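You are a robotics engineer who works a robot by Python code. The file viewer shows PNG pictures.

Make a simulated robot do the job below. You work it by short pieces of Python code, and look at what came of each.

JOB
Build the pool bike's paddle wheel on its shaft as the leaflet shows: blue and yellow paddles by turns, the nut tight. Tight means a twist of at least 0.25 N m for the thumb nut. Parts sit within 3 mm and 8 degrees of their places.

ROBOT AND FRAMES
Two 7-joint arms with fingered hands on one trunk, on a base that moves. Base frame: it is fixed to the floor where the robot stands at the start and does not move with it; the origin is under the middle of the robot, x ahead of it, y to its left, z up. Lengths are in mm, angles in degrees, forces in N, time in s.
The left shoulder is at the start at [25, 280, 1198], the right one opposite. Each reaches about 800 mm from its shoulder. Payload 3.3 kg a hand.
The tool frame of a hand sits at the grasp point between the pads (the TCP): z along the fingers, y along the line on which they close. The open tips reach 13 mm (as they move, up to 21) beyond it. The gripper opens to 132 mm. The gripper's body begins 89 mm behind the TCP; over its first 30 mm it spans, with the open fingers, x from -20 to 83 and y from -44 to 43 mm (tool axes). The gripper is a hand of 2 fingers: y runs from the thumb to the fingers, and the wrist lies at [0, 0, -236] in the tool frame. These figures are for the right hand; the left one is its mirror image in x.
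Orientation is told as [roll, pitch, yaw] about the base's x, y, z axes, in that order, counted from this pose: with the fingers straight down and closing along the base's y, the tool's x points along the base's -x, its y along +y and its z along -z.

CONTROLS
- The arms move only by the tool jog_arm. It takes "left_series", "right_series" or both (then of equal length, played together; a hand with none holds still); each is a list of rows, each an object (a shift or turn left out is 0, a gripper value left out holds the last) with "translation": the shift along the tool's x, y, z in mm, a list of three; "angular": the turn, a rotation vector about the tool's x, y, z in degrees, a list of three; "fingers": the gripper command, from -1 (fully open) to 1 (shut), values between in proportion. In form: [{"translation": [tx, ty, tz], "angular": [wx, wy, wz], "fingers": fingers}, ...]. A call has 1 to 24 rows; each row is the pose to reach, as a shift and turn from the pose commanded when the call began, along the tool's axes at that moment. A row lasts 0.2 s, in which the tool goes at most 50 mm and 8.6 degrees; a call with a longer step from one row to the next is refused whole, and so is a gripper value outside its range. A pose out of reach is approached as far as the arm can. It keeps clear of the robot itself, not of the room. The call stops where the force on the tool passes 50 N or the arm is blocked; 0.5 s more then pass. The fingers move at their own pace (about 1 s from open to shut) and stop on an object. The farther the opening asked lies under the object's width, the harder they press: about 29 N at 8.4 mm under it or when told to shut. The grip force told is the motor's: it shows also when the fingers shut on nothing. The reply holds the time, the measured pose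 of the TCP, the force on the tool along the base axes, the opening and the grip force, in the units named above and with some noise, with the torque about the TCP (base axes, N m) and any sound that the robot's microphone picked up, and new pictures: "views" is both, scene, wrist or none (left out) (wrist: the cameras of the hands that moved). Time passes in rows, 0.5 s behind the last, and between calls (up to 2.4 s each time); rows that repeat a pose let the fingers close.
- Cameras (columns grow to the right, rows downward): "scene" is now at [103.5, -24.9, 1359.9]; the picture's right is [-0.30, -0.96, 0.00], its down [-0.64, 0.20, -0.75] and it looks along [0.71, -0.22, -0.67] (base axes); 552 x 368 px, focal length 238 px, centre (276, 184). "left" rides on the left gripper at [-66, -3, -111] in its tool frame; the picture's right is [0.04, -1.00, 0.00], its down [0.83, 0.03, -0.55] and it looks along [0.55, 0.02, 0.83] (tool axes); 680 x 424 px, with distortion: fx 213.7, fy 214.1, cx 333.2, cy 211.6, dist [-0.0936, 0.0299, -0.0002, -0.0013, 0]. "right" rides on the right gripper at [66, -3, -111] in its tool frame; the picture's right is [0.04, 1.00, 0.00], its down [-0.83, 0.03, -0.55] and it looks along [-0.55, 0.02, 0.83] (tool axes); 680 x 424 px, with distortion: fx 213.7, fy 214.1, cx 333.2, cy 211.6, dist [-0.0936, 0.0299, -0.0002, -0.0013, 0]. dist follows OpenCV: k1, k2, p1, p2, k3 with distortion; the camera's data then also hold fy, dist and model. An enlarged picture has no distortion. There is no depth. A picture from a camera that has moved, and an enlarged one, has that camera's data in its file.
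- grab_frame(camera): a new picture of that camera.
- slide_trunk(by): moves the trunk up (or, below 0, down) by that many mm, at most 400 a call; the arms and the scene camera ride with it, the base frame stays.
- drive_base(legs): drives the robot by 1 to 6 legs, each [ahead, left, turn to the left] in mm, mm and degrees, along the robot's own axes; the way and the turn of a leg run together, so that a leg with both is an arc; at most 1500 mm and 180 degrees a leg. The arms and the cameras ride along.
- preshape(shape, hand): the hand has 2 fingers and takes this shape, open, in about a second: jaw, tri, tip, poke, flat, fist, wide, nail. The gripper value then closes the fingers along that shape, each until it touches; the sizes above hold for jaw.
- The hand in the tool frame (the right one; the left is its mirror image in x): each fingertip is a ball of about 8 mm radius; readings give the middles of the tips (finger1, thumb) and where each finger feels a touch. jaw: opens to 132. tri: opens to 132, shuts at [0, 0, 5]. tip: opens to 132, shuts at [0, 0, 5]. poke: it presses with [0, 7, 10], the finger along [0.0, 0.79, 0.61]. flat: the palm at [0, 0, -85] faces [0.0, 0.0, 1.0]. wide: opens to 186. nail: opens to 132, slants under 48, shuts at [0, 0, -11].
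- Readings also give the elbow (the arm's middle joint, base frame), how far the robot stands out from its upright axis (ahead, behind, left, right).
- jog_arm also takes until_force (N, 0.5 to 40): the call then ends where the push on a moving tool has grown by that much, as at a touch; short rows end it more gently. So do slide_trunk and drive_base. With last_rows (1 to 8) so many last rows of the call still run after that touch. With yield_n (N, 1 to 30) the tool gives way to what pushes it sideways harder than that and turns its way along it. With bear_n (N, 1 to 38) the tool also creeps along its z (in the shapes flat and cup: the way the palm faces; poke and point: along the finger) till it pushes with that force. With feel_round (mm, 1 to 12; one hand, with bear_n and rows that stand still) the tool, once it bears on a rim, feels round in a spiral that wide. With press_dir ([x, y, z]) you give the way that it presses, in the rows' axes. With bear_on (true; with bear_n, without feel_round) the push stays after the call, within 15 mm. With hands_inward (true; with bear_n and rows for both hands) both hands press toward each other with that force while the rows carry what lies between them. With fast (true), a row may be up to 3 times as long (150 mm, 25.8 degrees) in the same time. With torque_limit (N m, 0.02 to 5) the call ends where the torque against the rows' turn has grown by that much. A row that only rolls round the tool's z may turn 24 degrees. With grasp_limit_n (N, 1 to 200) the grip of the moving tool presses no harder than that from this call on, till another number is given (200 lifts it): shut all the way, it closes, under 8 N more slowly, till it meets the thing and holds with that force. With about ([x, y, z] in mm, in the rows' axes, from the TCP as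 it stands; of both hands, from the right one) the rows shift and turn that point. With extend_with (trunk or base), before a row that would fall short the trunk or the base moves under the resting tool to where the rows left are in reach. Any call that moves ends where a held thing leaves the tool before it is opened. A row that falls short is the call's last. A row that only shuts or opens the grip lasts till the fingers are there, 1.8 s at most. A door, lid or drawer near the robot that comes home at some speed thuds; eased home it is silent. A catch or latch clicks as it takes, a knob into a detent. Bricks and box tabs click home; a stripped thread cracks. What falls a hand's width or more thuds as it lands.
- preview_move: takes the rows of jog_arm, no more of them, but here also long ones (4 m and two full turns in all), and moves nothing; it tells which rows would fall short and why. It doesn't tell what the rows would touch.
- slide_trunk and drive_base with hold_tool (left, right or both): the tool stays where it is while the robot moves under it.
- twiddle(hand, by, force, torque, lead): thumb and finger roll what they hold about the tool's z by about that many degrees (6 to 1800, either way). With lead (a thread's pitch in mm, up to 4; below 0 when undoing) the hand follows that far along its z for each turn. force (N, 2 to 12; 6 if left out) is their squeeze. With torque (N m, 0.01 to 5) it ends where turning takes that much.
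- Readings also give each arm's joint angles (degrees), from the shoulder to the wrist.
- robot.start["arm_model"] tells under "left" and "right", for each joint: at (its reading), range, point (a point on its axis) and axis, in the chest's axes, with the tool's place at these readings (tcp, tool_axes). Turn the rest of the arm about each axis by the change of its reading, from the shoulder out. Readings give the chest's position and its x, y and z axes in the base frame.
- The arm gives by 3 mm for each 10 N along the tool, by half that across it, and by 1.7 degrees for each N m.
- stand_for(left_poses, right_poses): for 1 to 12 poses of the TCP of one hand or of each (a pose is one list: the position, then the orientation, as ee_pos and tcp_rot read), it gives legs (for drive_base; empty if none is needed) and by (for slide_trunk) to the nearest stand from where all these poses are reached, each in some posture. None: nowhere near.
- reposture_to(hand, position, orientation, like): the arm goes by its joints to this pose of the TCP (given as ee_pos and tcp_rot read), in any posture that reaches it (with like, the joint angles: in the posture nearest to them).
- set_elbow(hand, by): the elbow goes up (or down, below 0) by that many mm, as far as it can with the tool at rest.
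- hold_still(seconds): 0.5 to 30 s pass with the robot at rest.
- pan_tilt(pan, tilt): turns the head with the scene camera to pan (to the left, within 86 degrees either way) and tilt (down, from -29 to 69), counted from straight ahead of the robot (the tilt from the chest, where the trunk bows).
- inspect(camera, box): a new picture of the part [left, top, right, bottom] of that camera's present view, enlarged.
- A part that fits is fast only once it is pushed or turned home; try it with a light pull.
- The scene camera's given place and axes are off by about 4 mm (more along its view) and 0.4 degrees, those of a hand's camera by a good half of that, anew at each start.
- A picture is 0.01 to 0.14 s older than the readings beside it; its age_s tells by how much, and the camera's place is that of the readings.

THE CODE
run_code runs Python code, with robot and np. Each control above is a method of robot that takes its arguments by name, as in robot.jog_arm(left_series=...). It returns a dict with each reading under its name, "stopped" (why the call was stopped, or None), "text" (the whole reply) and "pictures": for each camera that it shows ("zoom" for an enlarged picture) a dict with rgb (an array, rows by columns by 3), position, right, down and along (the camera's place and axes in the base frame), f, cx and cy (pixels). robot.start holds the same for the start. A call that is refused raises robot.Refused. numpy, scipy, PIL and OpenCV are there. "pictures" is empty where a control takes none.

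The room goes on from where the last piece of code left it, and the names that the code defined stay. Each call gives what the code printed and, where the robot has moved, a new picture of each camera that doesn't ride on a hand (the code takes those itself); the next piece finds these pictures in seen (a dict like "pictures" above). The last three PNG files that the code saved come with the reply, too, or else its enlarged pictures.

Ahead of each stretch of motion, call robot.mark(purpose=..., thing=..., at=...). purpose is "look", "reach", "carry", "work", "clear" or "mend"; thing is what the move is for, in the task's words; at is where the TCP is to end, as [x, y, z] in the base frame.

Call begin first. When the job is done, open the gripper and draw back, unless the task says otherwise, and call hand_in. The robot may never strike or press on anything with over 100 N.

Request:
begin()

```text
The code runs in /workdir/runs/start0.
clock: 0.0
left_ee_pos: [377.5, 158.2, 1138.8]
left_tcp_rot: [0.0, 0.0, 0.0]
left_wrist_force: [-0.3, 0.1, 0.1]
left_torque: [0.02, 0.01, 0.0]
left_grip_width: 132.0
left_grasp_force: 0.0
left_shape: jaw
left_fingertips: [[0.3, 74.8, 5.4], [-0.1, -75.0, 4.8]]
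left_joint angles: [142.0, 10.5, -112.8, 86.5, -83.7, 49.8, -111.6]
left_elbow: [218.9, 305.6, 1415.5]
right_ee_pos: [365.3, -186.3, 1233.3]
right_tcp_rot: [0.0, -0.1, 0.0]
right_wrist_force: [-0.4, 0.1, -0.3]
right_torque: [-0.02, 0.03, 0.03]
right_grip_width: 131.7
right_grasp_force: 0.0
right_shape: jaw
right_fingertips: [[-0.5, 73.7, 5.2], [-0.1, -73.8, 5.0]]
right_joint angles: [160.5, -2.8, -142.6, 72.6, -83.7, 79.4, 42.6]
right_elbow: [149.6, -247.4, 1463.3]
trunk travel left (down, up): [-479.0, 282.0]
robot x, y, heading: [1.1, -1.1, -0.2]
stands out: [469.0, 280.0, 375.0, 340.0]
chest position: [8.6, 0.3, 1196.9]
chest axes: [[0.9996, 0.0, -0.0282], [0.0, 1.0, -0.0001], [0.0282, 0.0001, 0.9996]]
head pan, tilt: [-17.2, 41.5]
at 0 s; pictures: scene
```

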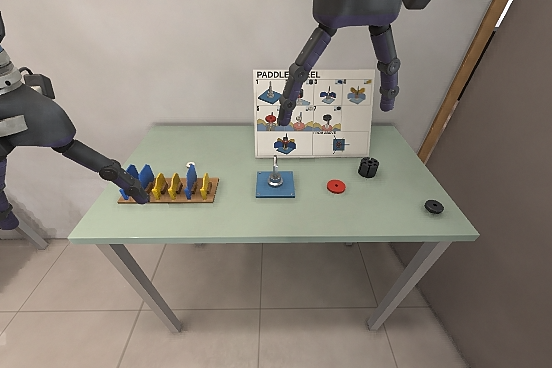

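```python
from PIL import Image
import json
print({k:(v if k!='pictures' else None) for k,v in robot.start.items()})
def save(p,name,scale=1):
    im=Image.fromarray(np.asarray(p['rgb']).astype(np.uint8))
    if scale!=1: im=im.resize((int(im.width*scale),int(im.height*scale)),Image.LANCZOS)
    im.save(name)
def camdata(p): return {k:v for k,v in p.items() if k!='rgb'}
r=robot.inspect(camera='scene',box=[245,62,381,166]); z1=r['pictures']['zoom']; save(z1,'leaf.png'); print(camdata(z1), z1['rgb'].shape)
r=robot.inspect(camera='scene',box=[110,145,230,215]); z2=r['pictures']['zoom']; save(z2,'rack.png')
r=robot.inspect(camera='scene',box=[245,140,455,225]); z3=r['pictures']['zoom']; save(z3,'parts.png')
```

```text
{'stopped': None, 'text': 'clock: 0.0\nleft_ee_pos: [377.5, 158.2, 1138.8]\nleft_tcp_rot: [0.0, 0.0, 0.0]\nleft_wrist_force: [-0.3, 0.1, 0.1]\nleft_torque: [0.02, 0.01, 0.0]\nleft_grip_width: 132.0\nleft_grasp_force: 0.0\nleft_shape: jaw\nleft_fingertips: [[0.3, 74.8, 5.4], [-0.1, -75.0, 4.8]]\nleft_joint angles: [142.0, 10.5, -112.8, 86.5, -83.7, 49.8, -111.6]\nleft_elbow: [218.9, 305.6, 1415.5]\nright_ee_pos: [365.3, -186.3, 1233.3]\nright_tcp_rot: [0.0, -0.1, 0.0]\nright_wrist_force: [-0.4, 0.1, -0.3]\nright_torque: [-0.02, 0.03, 0.03]\nright_grip_width: 131.7\nright_grasp_force: 0.0\nright_shape: jaw\nright_fingertips: [[-0.5, 73.7, 5.2], [-0.1, -73.8, 5.0]]\nright_joint angles: [160.5, -2.8, -142.6, 72.6, -83.7, 79.4, 42.6]\nright_elbow: [149.6, -247.4, 1463.3]\ntrunk travel left (down, up): [-479.0, 282.0]\nrobot x, y, heading: [1.1, -1.1, -0.2]\nstands out: [469.0, 280.0, 375.0, 340.0]\nchest position: [8.6, 0.3, 1196.9]\nchest axes: [[0.9996, 0.0, -0.0282], [0.0, 1.0, -0.0001], [0.0282, 0.0001, 0.9996]]\nhead pan, tilt: [-17.2, 41.5]', 'clock': 0.0, 'left_ee_pos':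 [377.5, 158.2, 1138.8], 'left_tcp_rot': [0.0, 0.0, 0.0], 'left_wrist_force': [-0.3, 0.1, 0.1], 'left_torque': [0.02, 0.01, 0.0], 'left_grip_width': 132.0, 'left_grasp_force': 0.0, 'left_shape': 'jaw', 'left_fingertips': [[0.3, 74.8, 5.4], [-0.1, -75.0, 4.8]], 'left_joint angles': [142.0, 10.5, -112.8, 86.5, -83.7, 49.8, -111.6], 'left_elbow': [218.9, 305.6, 1415.5], 'right_ee_pos': [365.3, -186.3, 1233.3], 'right_tcp_rot': [0.0, -0.1, 0.0], 'right_wrist_force': [-0.4, 0.1, -0.3], 'right_torque': [-0.02, 0.03, 0.03], 'right_grip_width': 131.7, 'right_grasp_force': 0.0, 'right_shape': 'jaw', 'right_fingertips': [[-0.5, 73.7, 5.2], [-0.1, -73.8, 5.0]], 'right_joint angles': [160.5, -2.8, -142.6, 72.6, -83.7, 79.4, 42.6], 'right_elbow': [149.6, -247.4, 1463.3], 'trunk travel left (down, up)': [-479.0, 282.0], 'robot x, y, heading': [1.1, -1.1, -0.2], 'stands out': [469.0, 280.0, 375.0, 340.0], 'chest position': [8.6, 0.3, 1196.9], 'chest axes': [[0.9996, 0.0, -0.0282], [0.0, 1.0, -0.0001], [0.0282, 0.0001, 0.9996]], 'head pan, tilt': [-17.2, 41.5], 'pictures': None, 'arm_model': {'left': {'at': [142.01, 10.53, -112.82, 86.51, -83.72, 49.8, -111.61], 'range': [[-66.0, 170.0], [-23.0, 147.0], [-147.0, 147.0], [2.0, 144.0], [-84.0, 84.0], [-115.0, 115.0], [-172.0, 172.0]], 'point': [[15.9, 214.0, 0.9], [15.9, 280.1, 0.9], [68.6, 296.0, 68.8], [203.0, 307.6, 224.2], [307.6, 137.4, 235.0], [359.2, 157.4, 190.9], [360.9, 157.4, 135.9]], 'axis': [[0.0, -1.0, -0.0001], [-0.7902, -0.0001, 0.6129], [-0.6026, -0.1827, -0.7769], [0.6849, 0.3814, -0.6209], [-0.5765, -0.2375, -0.7818], [-0.3681, 0.9297, -0.0111], [-0.0306, -0.0002, 0.9995]], 'slides': [False, False, False, False, False, False, False], 'tcp': [366.4, 157.4, -45.4], 'tool_axes': [[-0.9995, 0.0, -0.0306], [0.0, 1.0, 0.0002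], [0.0306, 0.0002, -0.9995]]}, 'right': {'at': [160.51, -2.77, -142.56, 72.58, -83.69, 79.4, 42.64], 'range': [[-66.0, 170.0], [-23.0, 147.0], [-147.0, 147.0], [2.0, 144.0], [-84.0, 84.0], [-115.0, 115.0], [-172.0, 172.0]], 'point': [[15.9, -214.3, 0.9], [15.9, -280.4, 0.8], [44.8, -276.1, 83.2], [133.0, -249.1, 267.2], [295.0, -135.4, 296.2], [342.5, -186.5, 284.6], [344.2, -186.5, 229.6]], 'axis': [[0.0, -1.0, -0.0001], [0.9438, 0.0, -0.3305], [0.3301, 0.0482, 0.9427], [-0.5865, 0.793, 0.1648], [0.0935, -0.1358, 0.9863], [0.7353, 0.6774, 0.0235], [0.0315, 0.0005, -0.9995]], 'slides': [False, False, False, False, False, False, False], 'tcp': [349.9, -186.4, 48.4], 'tool_axes': [[-0.9995, 0.0, -0.0315], [0.0, 1.0, 0.0005], [0.0315, 0.0005, -0.9995]]}}}
{'position': array([ 103.5,  -24.9, 1359.9]), 'right': array([-0.2953, -0.9554,  0.0011]), 'down': array([-0.6356,  0.1956, -0.7468]), 'along': array([ 0.7133, -0.2212, -0.665 ]), 'f': 841.8, 'cx': 145.1, 'cy': 431.7, 'age_s': 0.128} (368, 552, 3)
at 0 s; pictures: leaf.png, rack.png, parts.png
```

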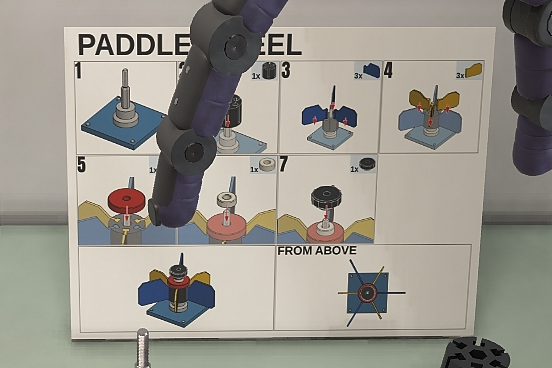

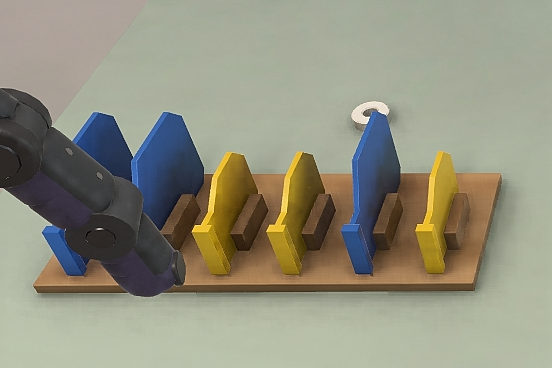

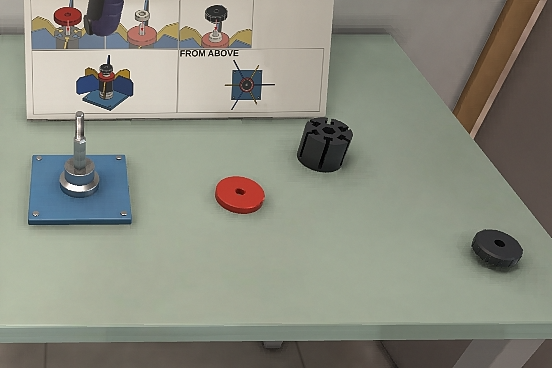

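```python
r=robot.grab_frame(camera='right'); pr=r['pictures']['right']; save(pr,'r0.png',1.5); print(camdata(pr))
r=robot.grab_frame(camera='left'); pl=r['pictures']['left']; save(pl,'l0.png',1.5); print(camdata(pl))
r=robot.inspect(camera='scene',box=[352,150,388,180]); z=r['pictures']['zoom']; save(z,'hub.png',2); print(camdata(z))
```

```text
{'position': array([ 297. , -188.2, 1344.4]), 'right': array([-0.0416,  0.9992,  0.0011]), 'down': array([0.8327, 0.0341, 0.5527]), 'along': array([ 0.5522,  0.0239, -0.8334]), 'f': 213.7, 'cx': 333.2, 'cy': 211.6, 'fy': 214.1, 'dist': array([-0.0936,  0.0299, -0.0002, -0.0013,  0.    ]), 'model': 'radial', 'age_s': 0.131}
{'position': array([ 444. ,  156. , 1250.7]), 'right': array([-0.0419, -0.9992,  0.0015]), 'down': array([-0.8319,  0.0356,  0.5538]), 'along': array([-0.5533,  0.0221, -0.8327]), 'f': 213.7, 'cx': 333.2, 'cy': 211.6, 'fy': 214.1, 'dist': array([-0.0936,  0.0299, -0.0002, -0.0013,  0.    ]), 'model': 'radial', 'age_s': 0.135}
{'position': array([ 103.5,  -24.9, 1359.9]), 'right': array([-0.2953, -0.9554,  0.0011]), 'down': array([-0.6356,  0.1956, -0.7468]), 'along': array([ 0.7133, -0.2212, -0.665 ]), 'f': 2918.4, 'cx': -877.1, 'cy': 417.1, 'age_s': 0.128}
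at 0 s; pictures: r0.png, l0.png, hub.png
```

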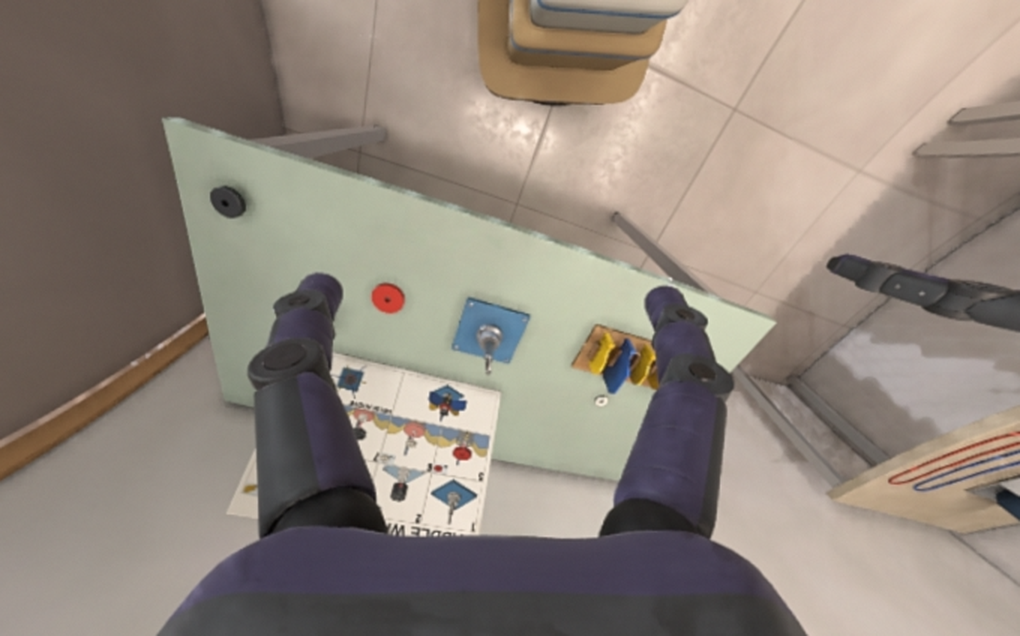

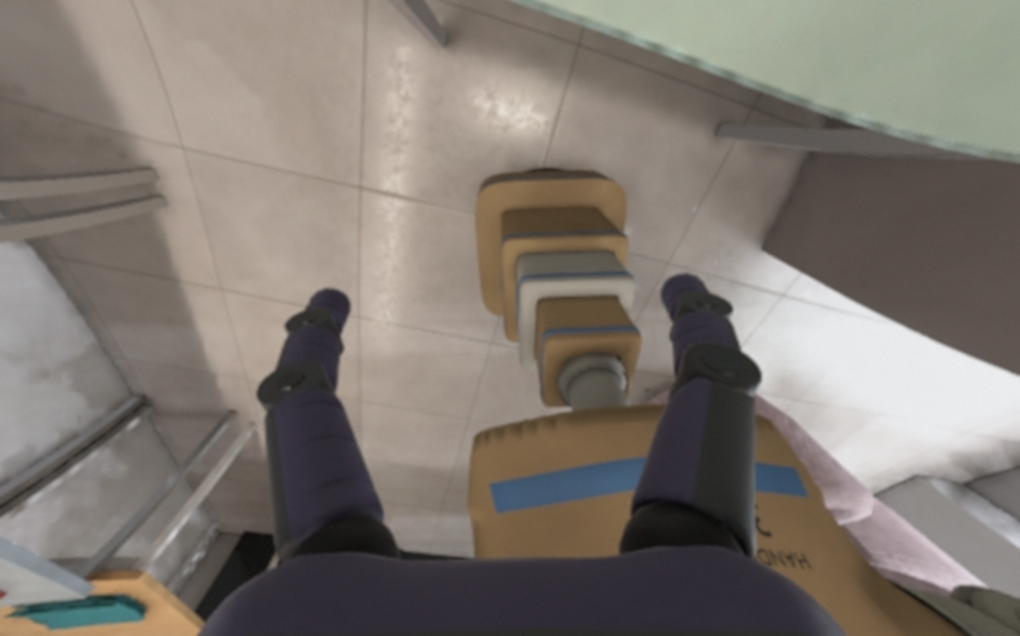

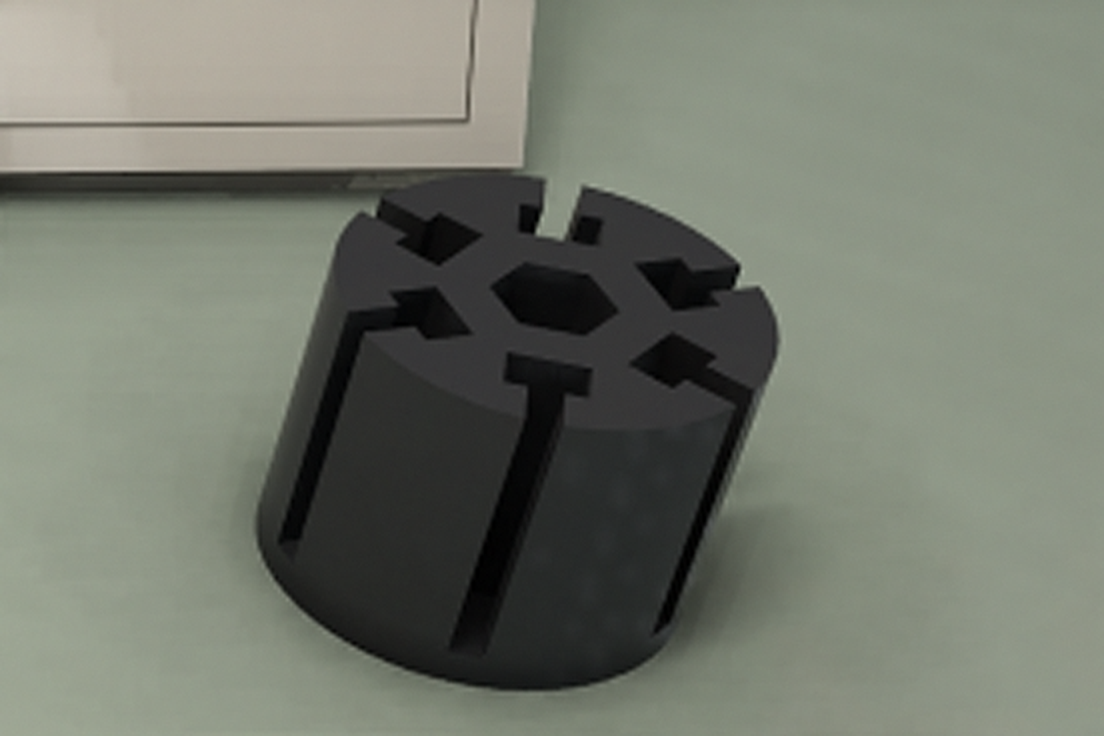

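```python
Z={}
def zoom(cam,box,name,scale=2):
    r=robot.inspect(camera=cam,box=[float(b) for b in box]); z=r['pictures']['zoom']; save(z,name+'.png',scale); Z[name]=z; return z
zoom('scene',[240,150,315,200],'shaft')
zoom('scene',[320,175,353,197],'cap')
zoom('scene',[417,195,450,217],'nut')
```

```text
at 0 s; pictures: shaft.png, cap.png, nut.png
```

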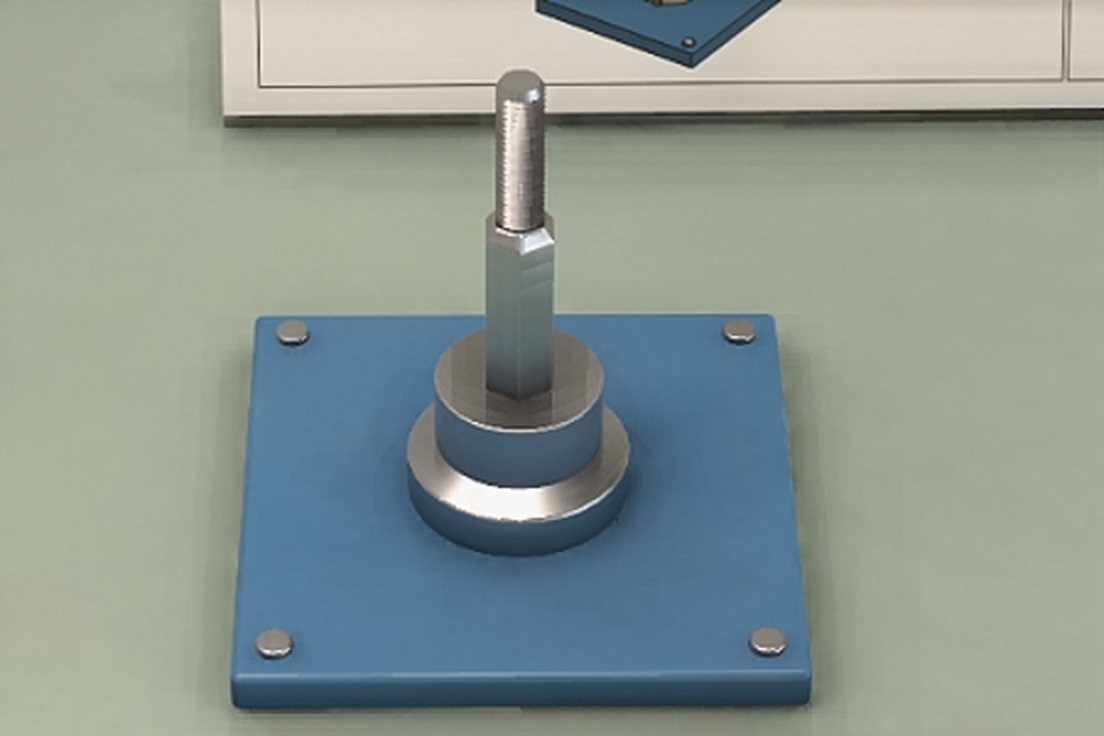

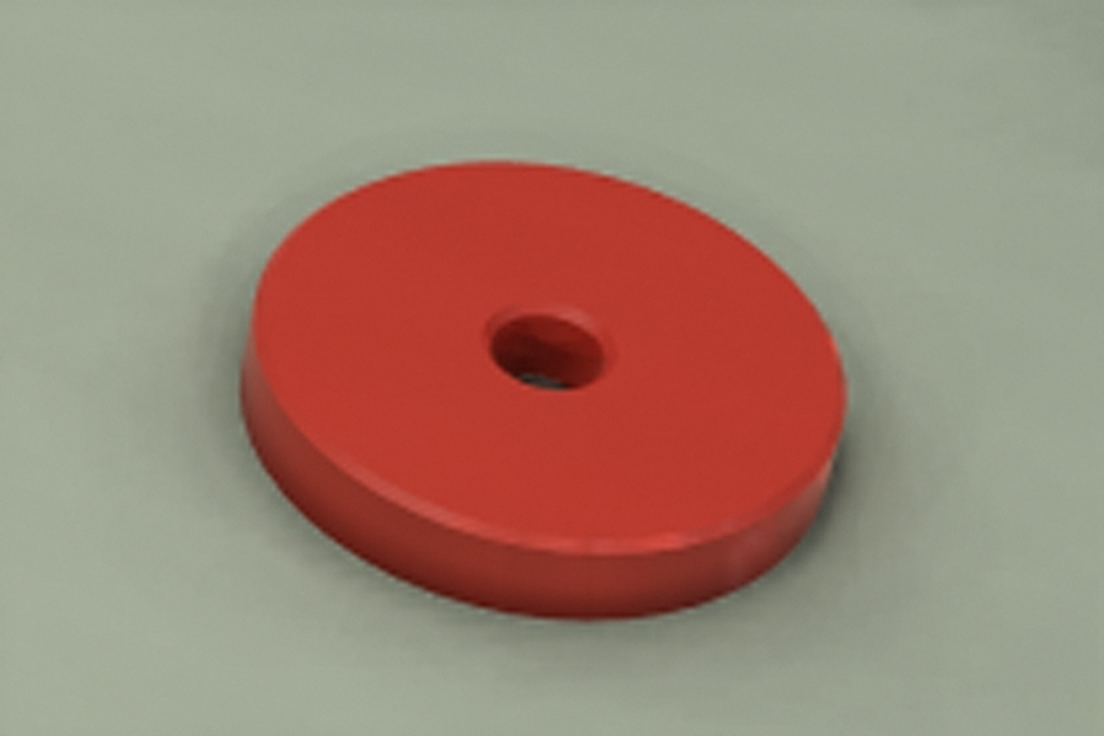

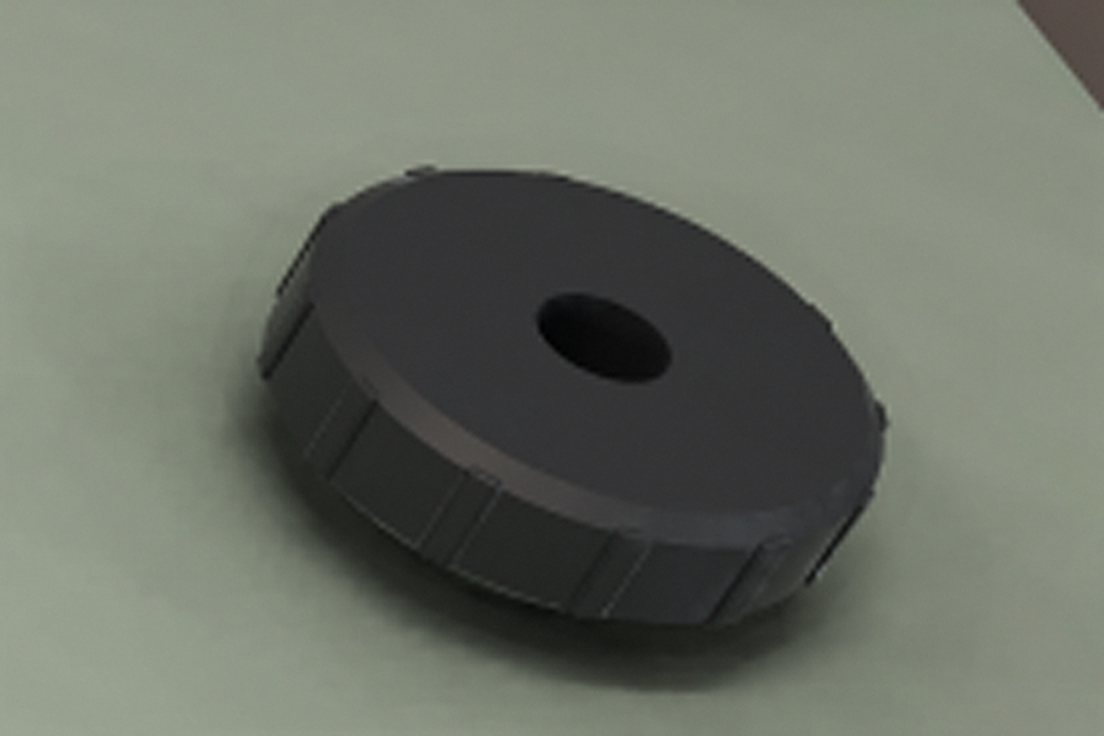

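```python
zoom('scene',[253,76,313,116],'leafA')
zoom('scene',[310,76,370,116],'leafB')
zoom('scene',[253,100,345,160],'leafC')
```

```text
at 0 s; pictures: leafA.png, leafB.png, leafC.png
```

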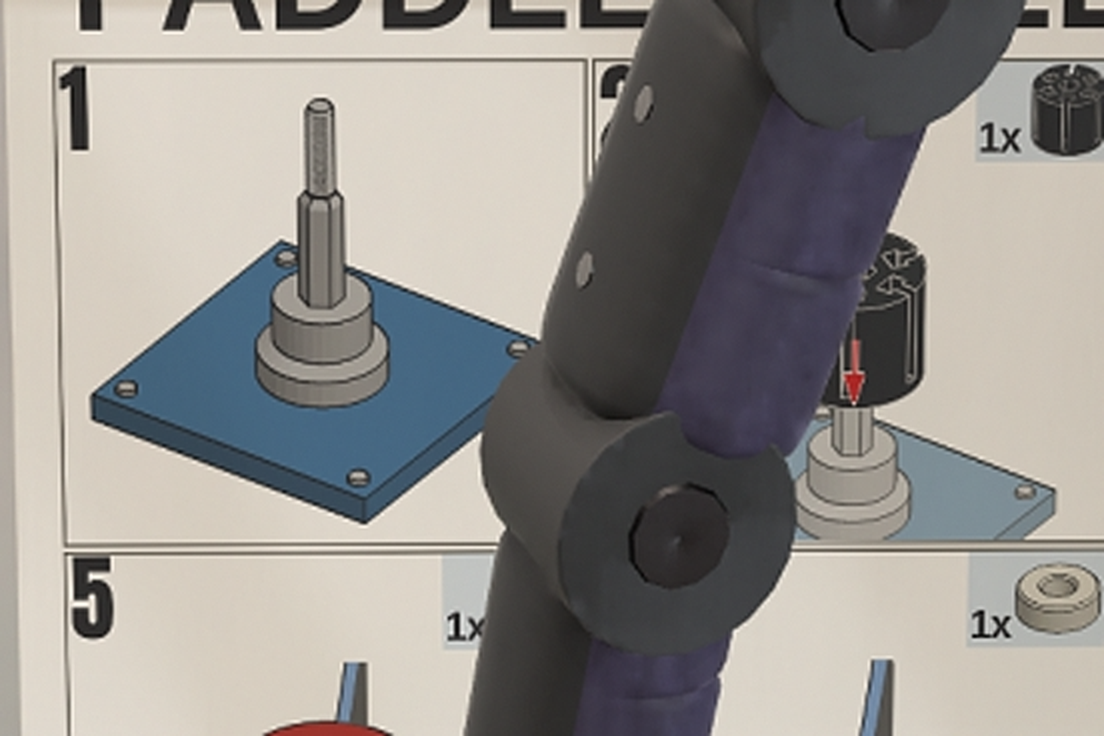

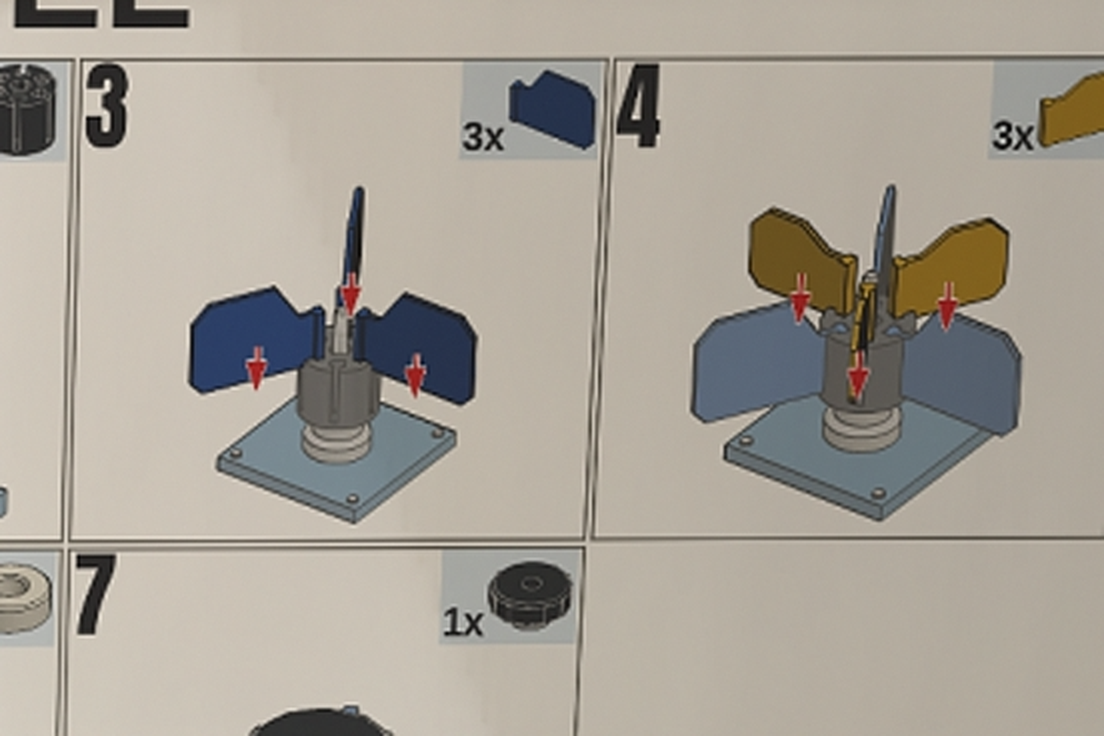

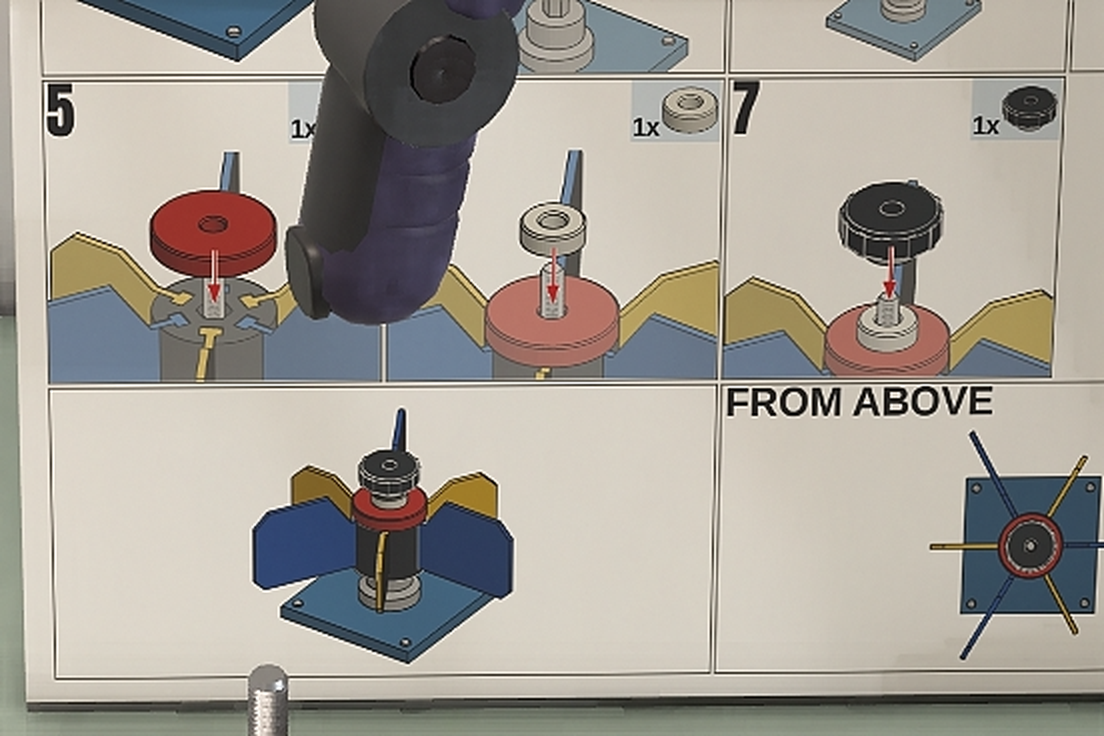

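```python
zoom('scene',[316,132,364,164],'above')
zoom('right',[285,190,375,255],'rshaft')
zoom('right',[370,205,460,280],'rrack')
for n in ['rshaft','rrack','shaft']: print(camdata(Z[n]),Z[n]['rgb'].shape)
```

```text
{'position': array([ 297. , -188.2, 1344.4]), 'right': array([-0.0416,  0.9992,  0.0011]), 'down': array([0.8327, 0.0341, 0.5527]), 'along': array([ 0.5522,  0.0239, -0.8334]), 'f': 1384.5, 'cx': 360.6, 'cy': 140.2, 'age_s': 0.131} (423, 680, 3)
{'position': array([ 297. , -188.2, 1344.4]), 'right': array([-0.0416,  0.9992,  0.0011]), 'down': array([0.8327, 0.0341, 0.5527]), 'along': array([ 0.5522,  0.0239, -0.8334]), 'f': 1161.4, 'cx': -120.1, 'cy': 36.5, 'age_s': 0.131} (423, 680, 3)
{'position': array([ 103.5,  -24.9, 1359.9]), 'right': array([-0.2953, -0.9554,  0.0011]), 'down': array([-0.6356,  0.1956, -0.7468]), 'along': array([ 0.7133, -0.2212, -0.665 ]), 'f': 1751.0, 'cx': 265.0, 'cy': 250.2, 'age_s': 0.128} (368, 552, 3)
at 0 s; pictures: above.png, rshaft.png, rrack.png
```

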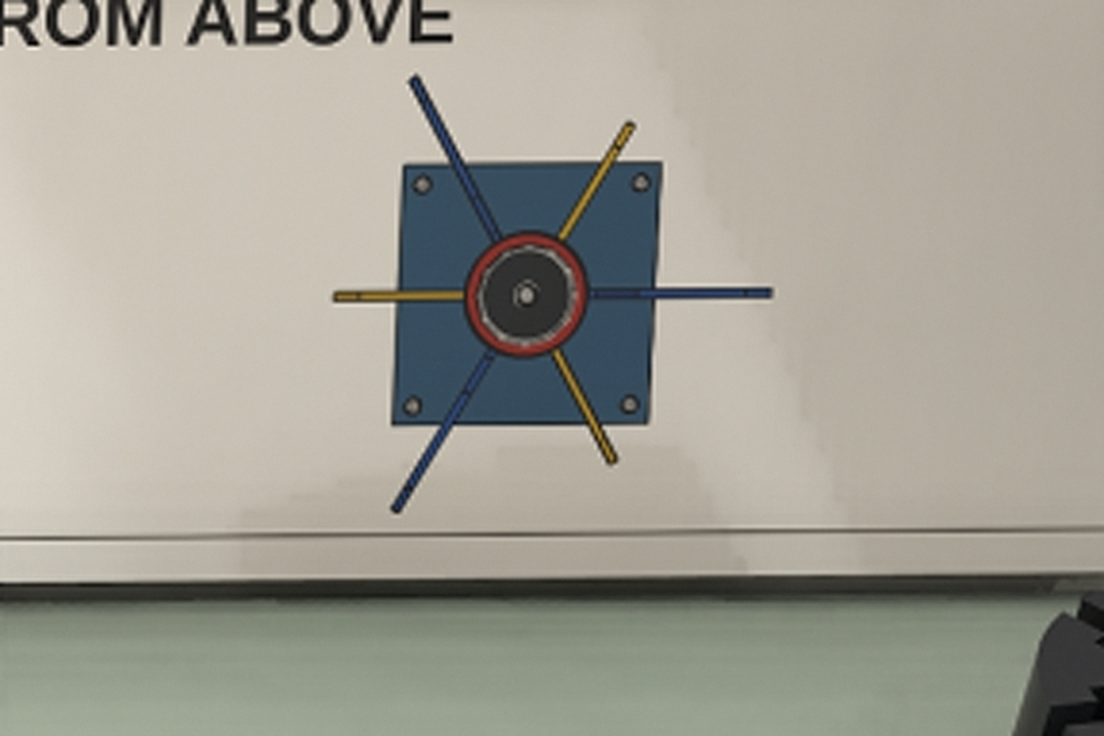

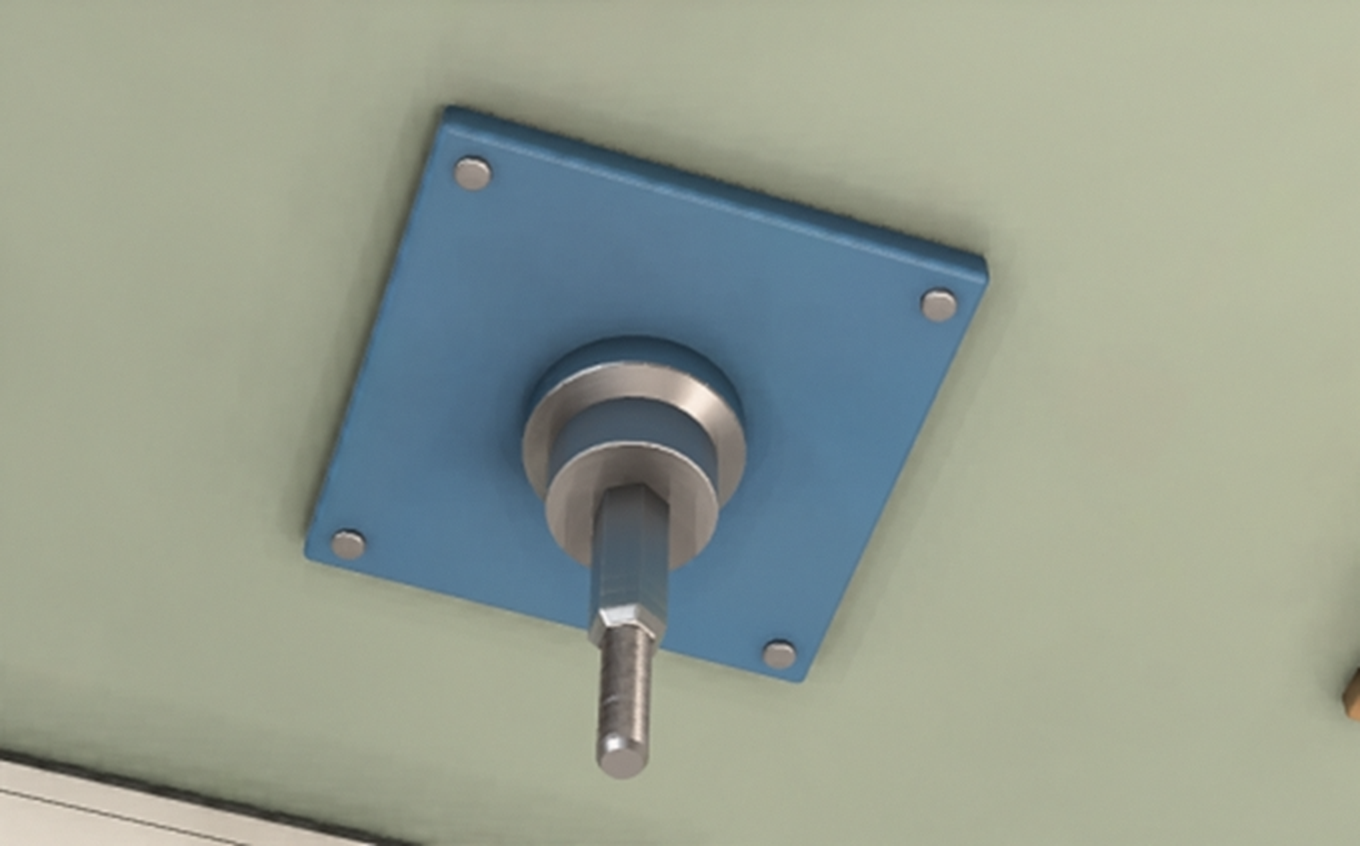

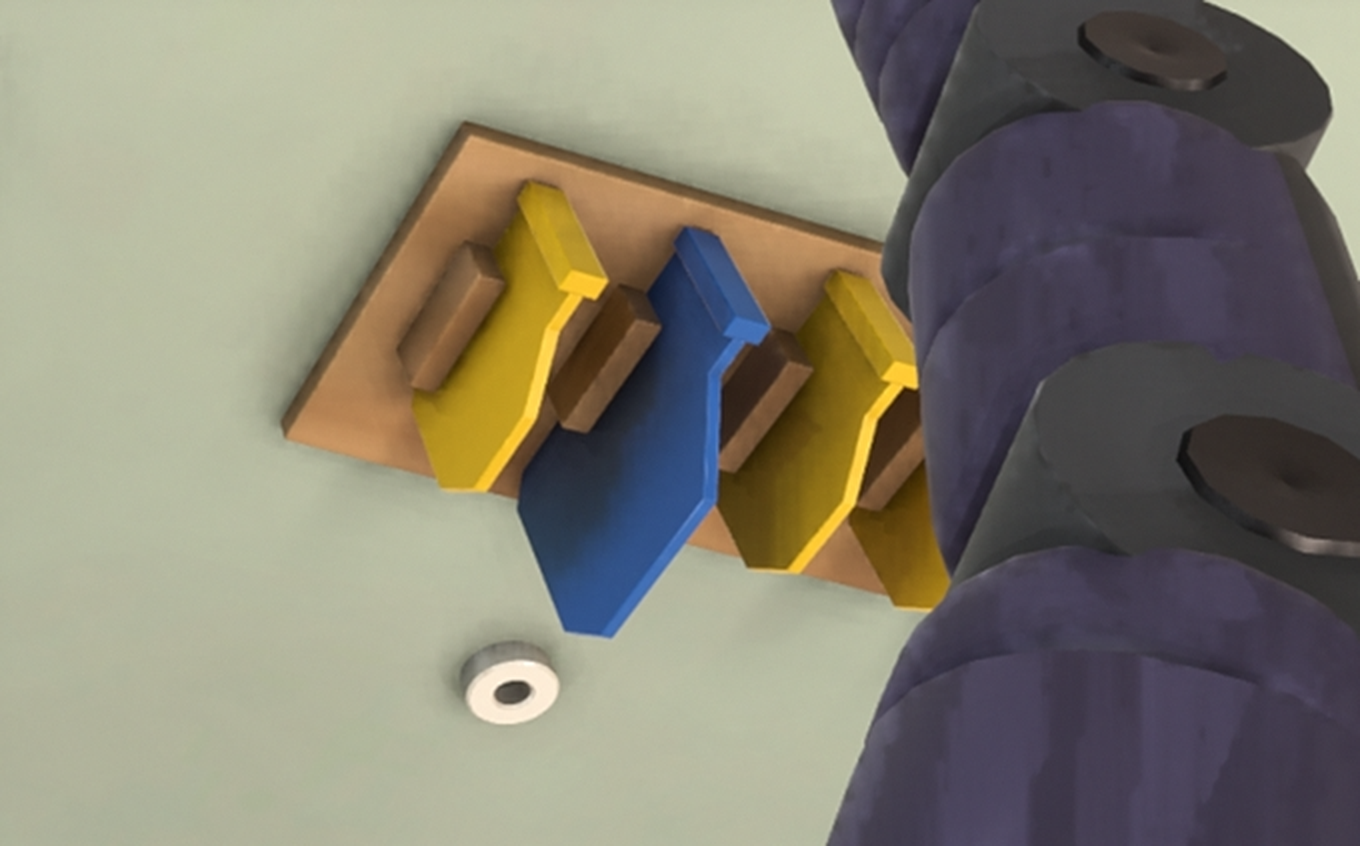

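```python
import cv2
from scipy.spatial.transform import Rotation as Rot
from scipy.optimize import least_squares
np.set_printoptions(precision=2,suppress=True,linewidth=150)
def ray(p,u,v,s=2):
    u=u/s; v=v/s
    if 'dist' in p and p.get('dist') is not None:
        K=np.array([[p['f'],0,p['cx']],[0,p.get('fy',p['f']),p['cy']],[0,0,1.]])
        x,y=cv2.undistortPoints(np.array([[[u,v]]],float),K,np.array(p['dist'],float))[0,0]
    else:
        x=(u-p['cx'])/p['f']; y=(v-p['cy'])/p['f']
    d=x*np.array(p['right'])+y*np.array(p['down'])+np.array(p['along'])
    return np.array(p['position'],float), d/np.linalg.norm(d)
def tri(*rays):
    A=np.zeros((3,3)); b=np.zeros(3)
    for o,d in rays:
        M=np.eye(3)-np.outer(d,d); A+=M; b+=M@o
    X=np.linalg.solve(A,b)
    return X,[round(float(np.linalg.norm(np.cross(X-o,d))),2) for o,d in rays]
def onz(p,u,v,z,s=2):
    o,d=ray(p,u,v,s); return o+d*(z-o[2])/d[2]
def proj(p,X,s=2):
    X=np.atleast_2d(X)-np.array(p['position'])
    x=X@np.array(p['right']); y=X@np.array(p['down']); z=X@np.array(p['along'])
    x=x/z; y=y/z
    if 'dist' in p and p.get('dist') is not None:
        k1,k2,p1,p2,k3=p['dist']; r2=x*x+y*y; g=1+k1*r2+k2*r2*r2
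        x,y=x*g+2*p1*x*y+p2*(r2+2*x*x), y*g+p1*(r2+2*y*y)+2*p2*x*y
    return np.stack([(x*p['f']+p['cx'])*s,(y*p.get('fy',p['f'])+p['cy'])*s],-1)
S=Z['shaft'];R=Z['rshaft']
pairs={'FL':((274,642),(938,305)),'FR':((768,640),(472,174)),'BL':((292,331),(779,655)),'BR':((738,330),(348,545)),'tip':((520,84),(622,761)),'collar':((519,378),(632,509)),'flange':((519,456),(634,447))}
P={}
for k,(a,b) in pairs.items():
    P[k],e=tri(ray(S,*a),ray(R,*b)); print(k,P[k],e)
print(np.linalg.norm(P['FL']-P['FR']),np.linalg.norm(P['FL']-P['BL']),np.linalg.norm(P['BR']-P['FR']))
print(tri(ray(z2,370,112,1),ray(Z['rrack'],512,691)))
```

```text
FL [ 626.96 -128.81  849.5 ] [2.6, 2.6]
FR [ 600.21 -229.28  845.99] [2.73, 2.73]
BL [ 726.55 -157.9   850.08] [2.94, 2.94]
BR [ 701.33 -258.69  845.61] [2.98, 2.98]
tip [ 661.33 -193.21  955.93] [3.13, 3.13]
collar [ 662.69 -193.33  877.75] [2.97, 2.97]
flange [ 663.56 -193.51  854.65] [3.01, 3.01]
104.02571888774152 103.75237098891681 105.31286356935281
(array([839.13,  65.56, 852.82]), [2.05, 2.05])
at 0 s; pictures: none, as the robot has not moved
```

```python
sc=robot.start['pictures']['scene']
ZT=837
for n,(u,v) in {'tFL':(68,238),'tFR':(480,235),'tBL':(153,124),'tBR':(393,124)}.items(): print(n,onz(sc,u,v,ZT,1))
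print('hub top',onz(Z['hubz'] if 'hubz' in Z else z,555,299,ZT+45))
print('cap',onz(Z['cap'],549,348,ZT+9)); print('nut',onz(Z['nut'],604,337,ZT+20))
for n,(u,v) in {'rFL':(34,287),'rFR':(475,285),'rBR':(502,174)}.items(): print(n,onz(z2,u,v,ZT+6,1))
for n,(u,v) in {'p1':(53,232),'p3':(204,229),'p4':(277,228),'p5':(352,228),'p6':(425,228)}.items(): print(n,onz(z2,u,v,ZT+46,1))
print('leaflet',onz(sc,256,158,ZT,1),onz(sc,368,157,ZT,1))
# noise of the readings
for i in range(5):
    r=robot.grab_frame(camera='right'); p=r['pictures']['right']; print(p['position'],np.round(p['along'],4).tolist(),r.get('right_ee_pos'),r.get('right_tcp_rot'))
print(r['text'])
zoom('scene',[150,155,225,205],'rack2')
zoom('right',[225,170,295,225],'rcap')
```

```text
tFL [621.23 387.25 837.  ]
tFR [ 308.96 -658.44  837.  ]
tBL [1228.01  219.92  837.  ]
tBR [ 903.45 -838.06  837.  ]
hub top [ 628.43 -519.66  882.  ]
cap [ 590.99 -380.27  846.  ]
nut [ 420.   -605.37  857.  ]
rFL [718.69 282.94 843.  ]
rFR [635.83   7.7  843.  ]
rBR [744.04 -23.22 843.  ]
p1 [720.8 256.3 883. ]
p3 [695.58 164.88 883.  ]
p4 [682.89 120.46 883.  ]
p5 [668.82  74.76 883.  ]
p6 [655.12  30.26 883.  ]
leaflet [ 827.25 -170.31  837.  ] [ 708.85 -577.61  837.  ]
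[ 297.  -188.2 1344.4] [0.5522, 0.0239, -0.8334] None None
[ 297.  -188.2 1344.4] [0.5522, 0.0239, -0.8334] None None
[ 297.  -188.2 1344.4] [0.5522, 0.0239, -0.8334] None None
[ 297.  -188.2 1344.4] [0.5522, 0.0239, -0.8334] None None
[ 297.  -188.2 1344.4] [0.5522, 0.0239, -0.8334] None None
taken
at 0 s; pictures: rack2.png, rcap.png
```

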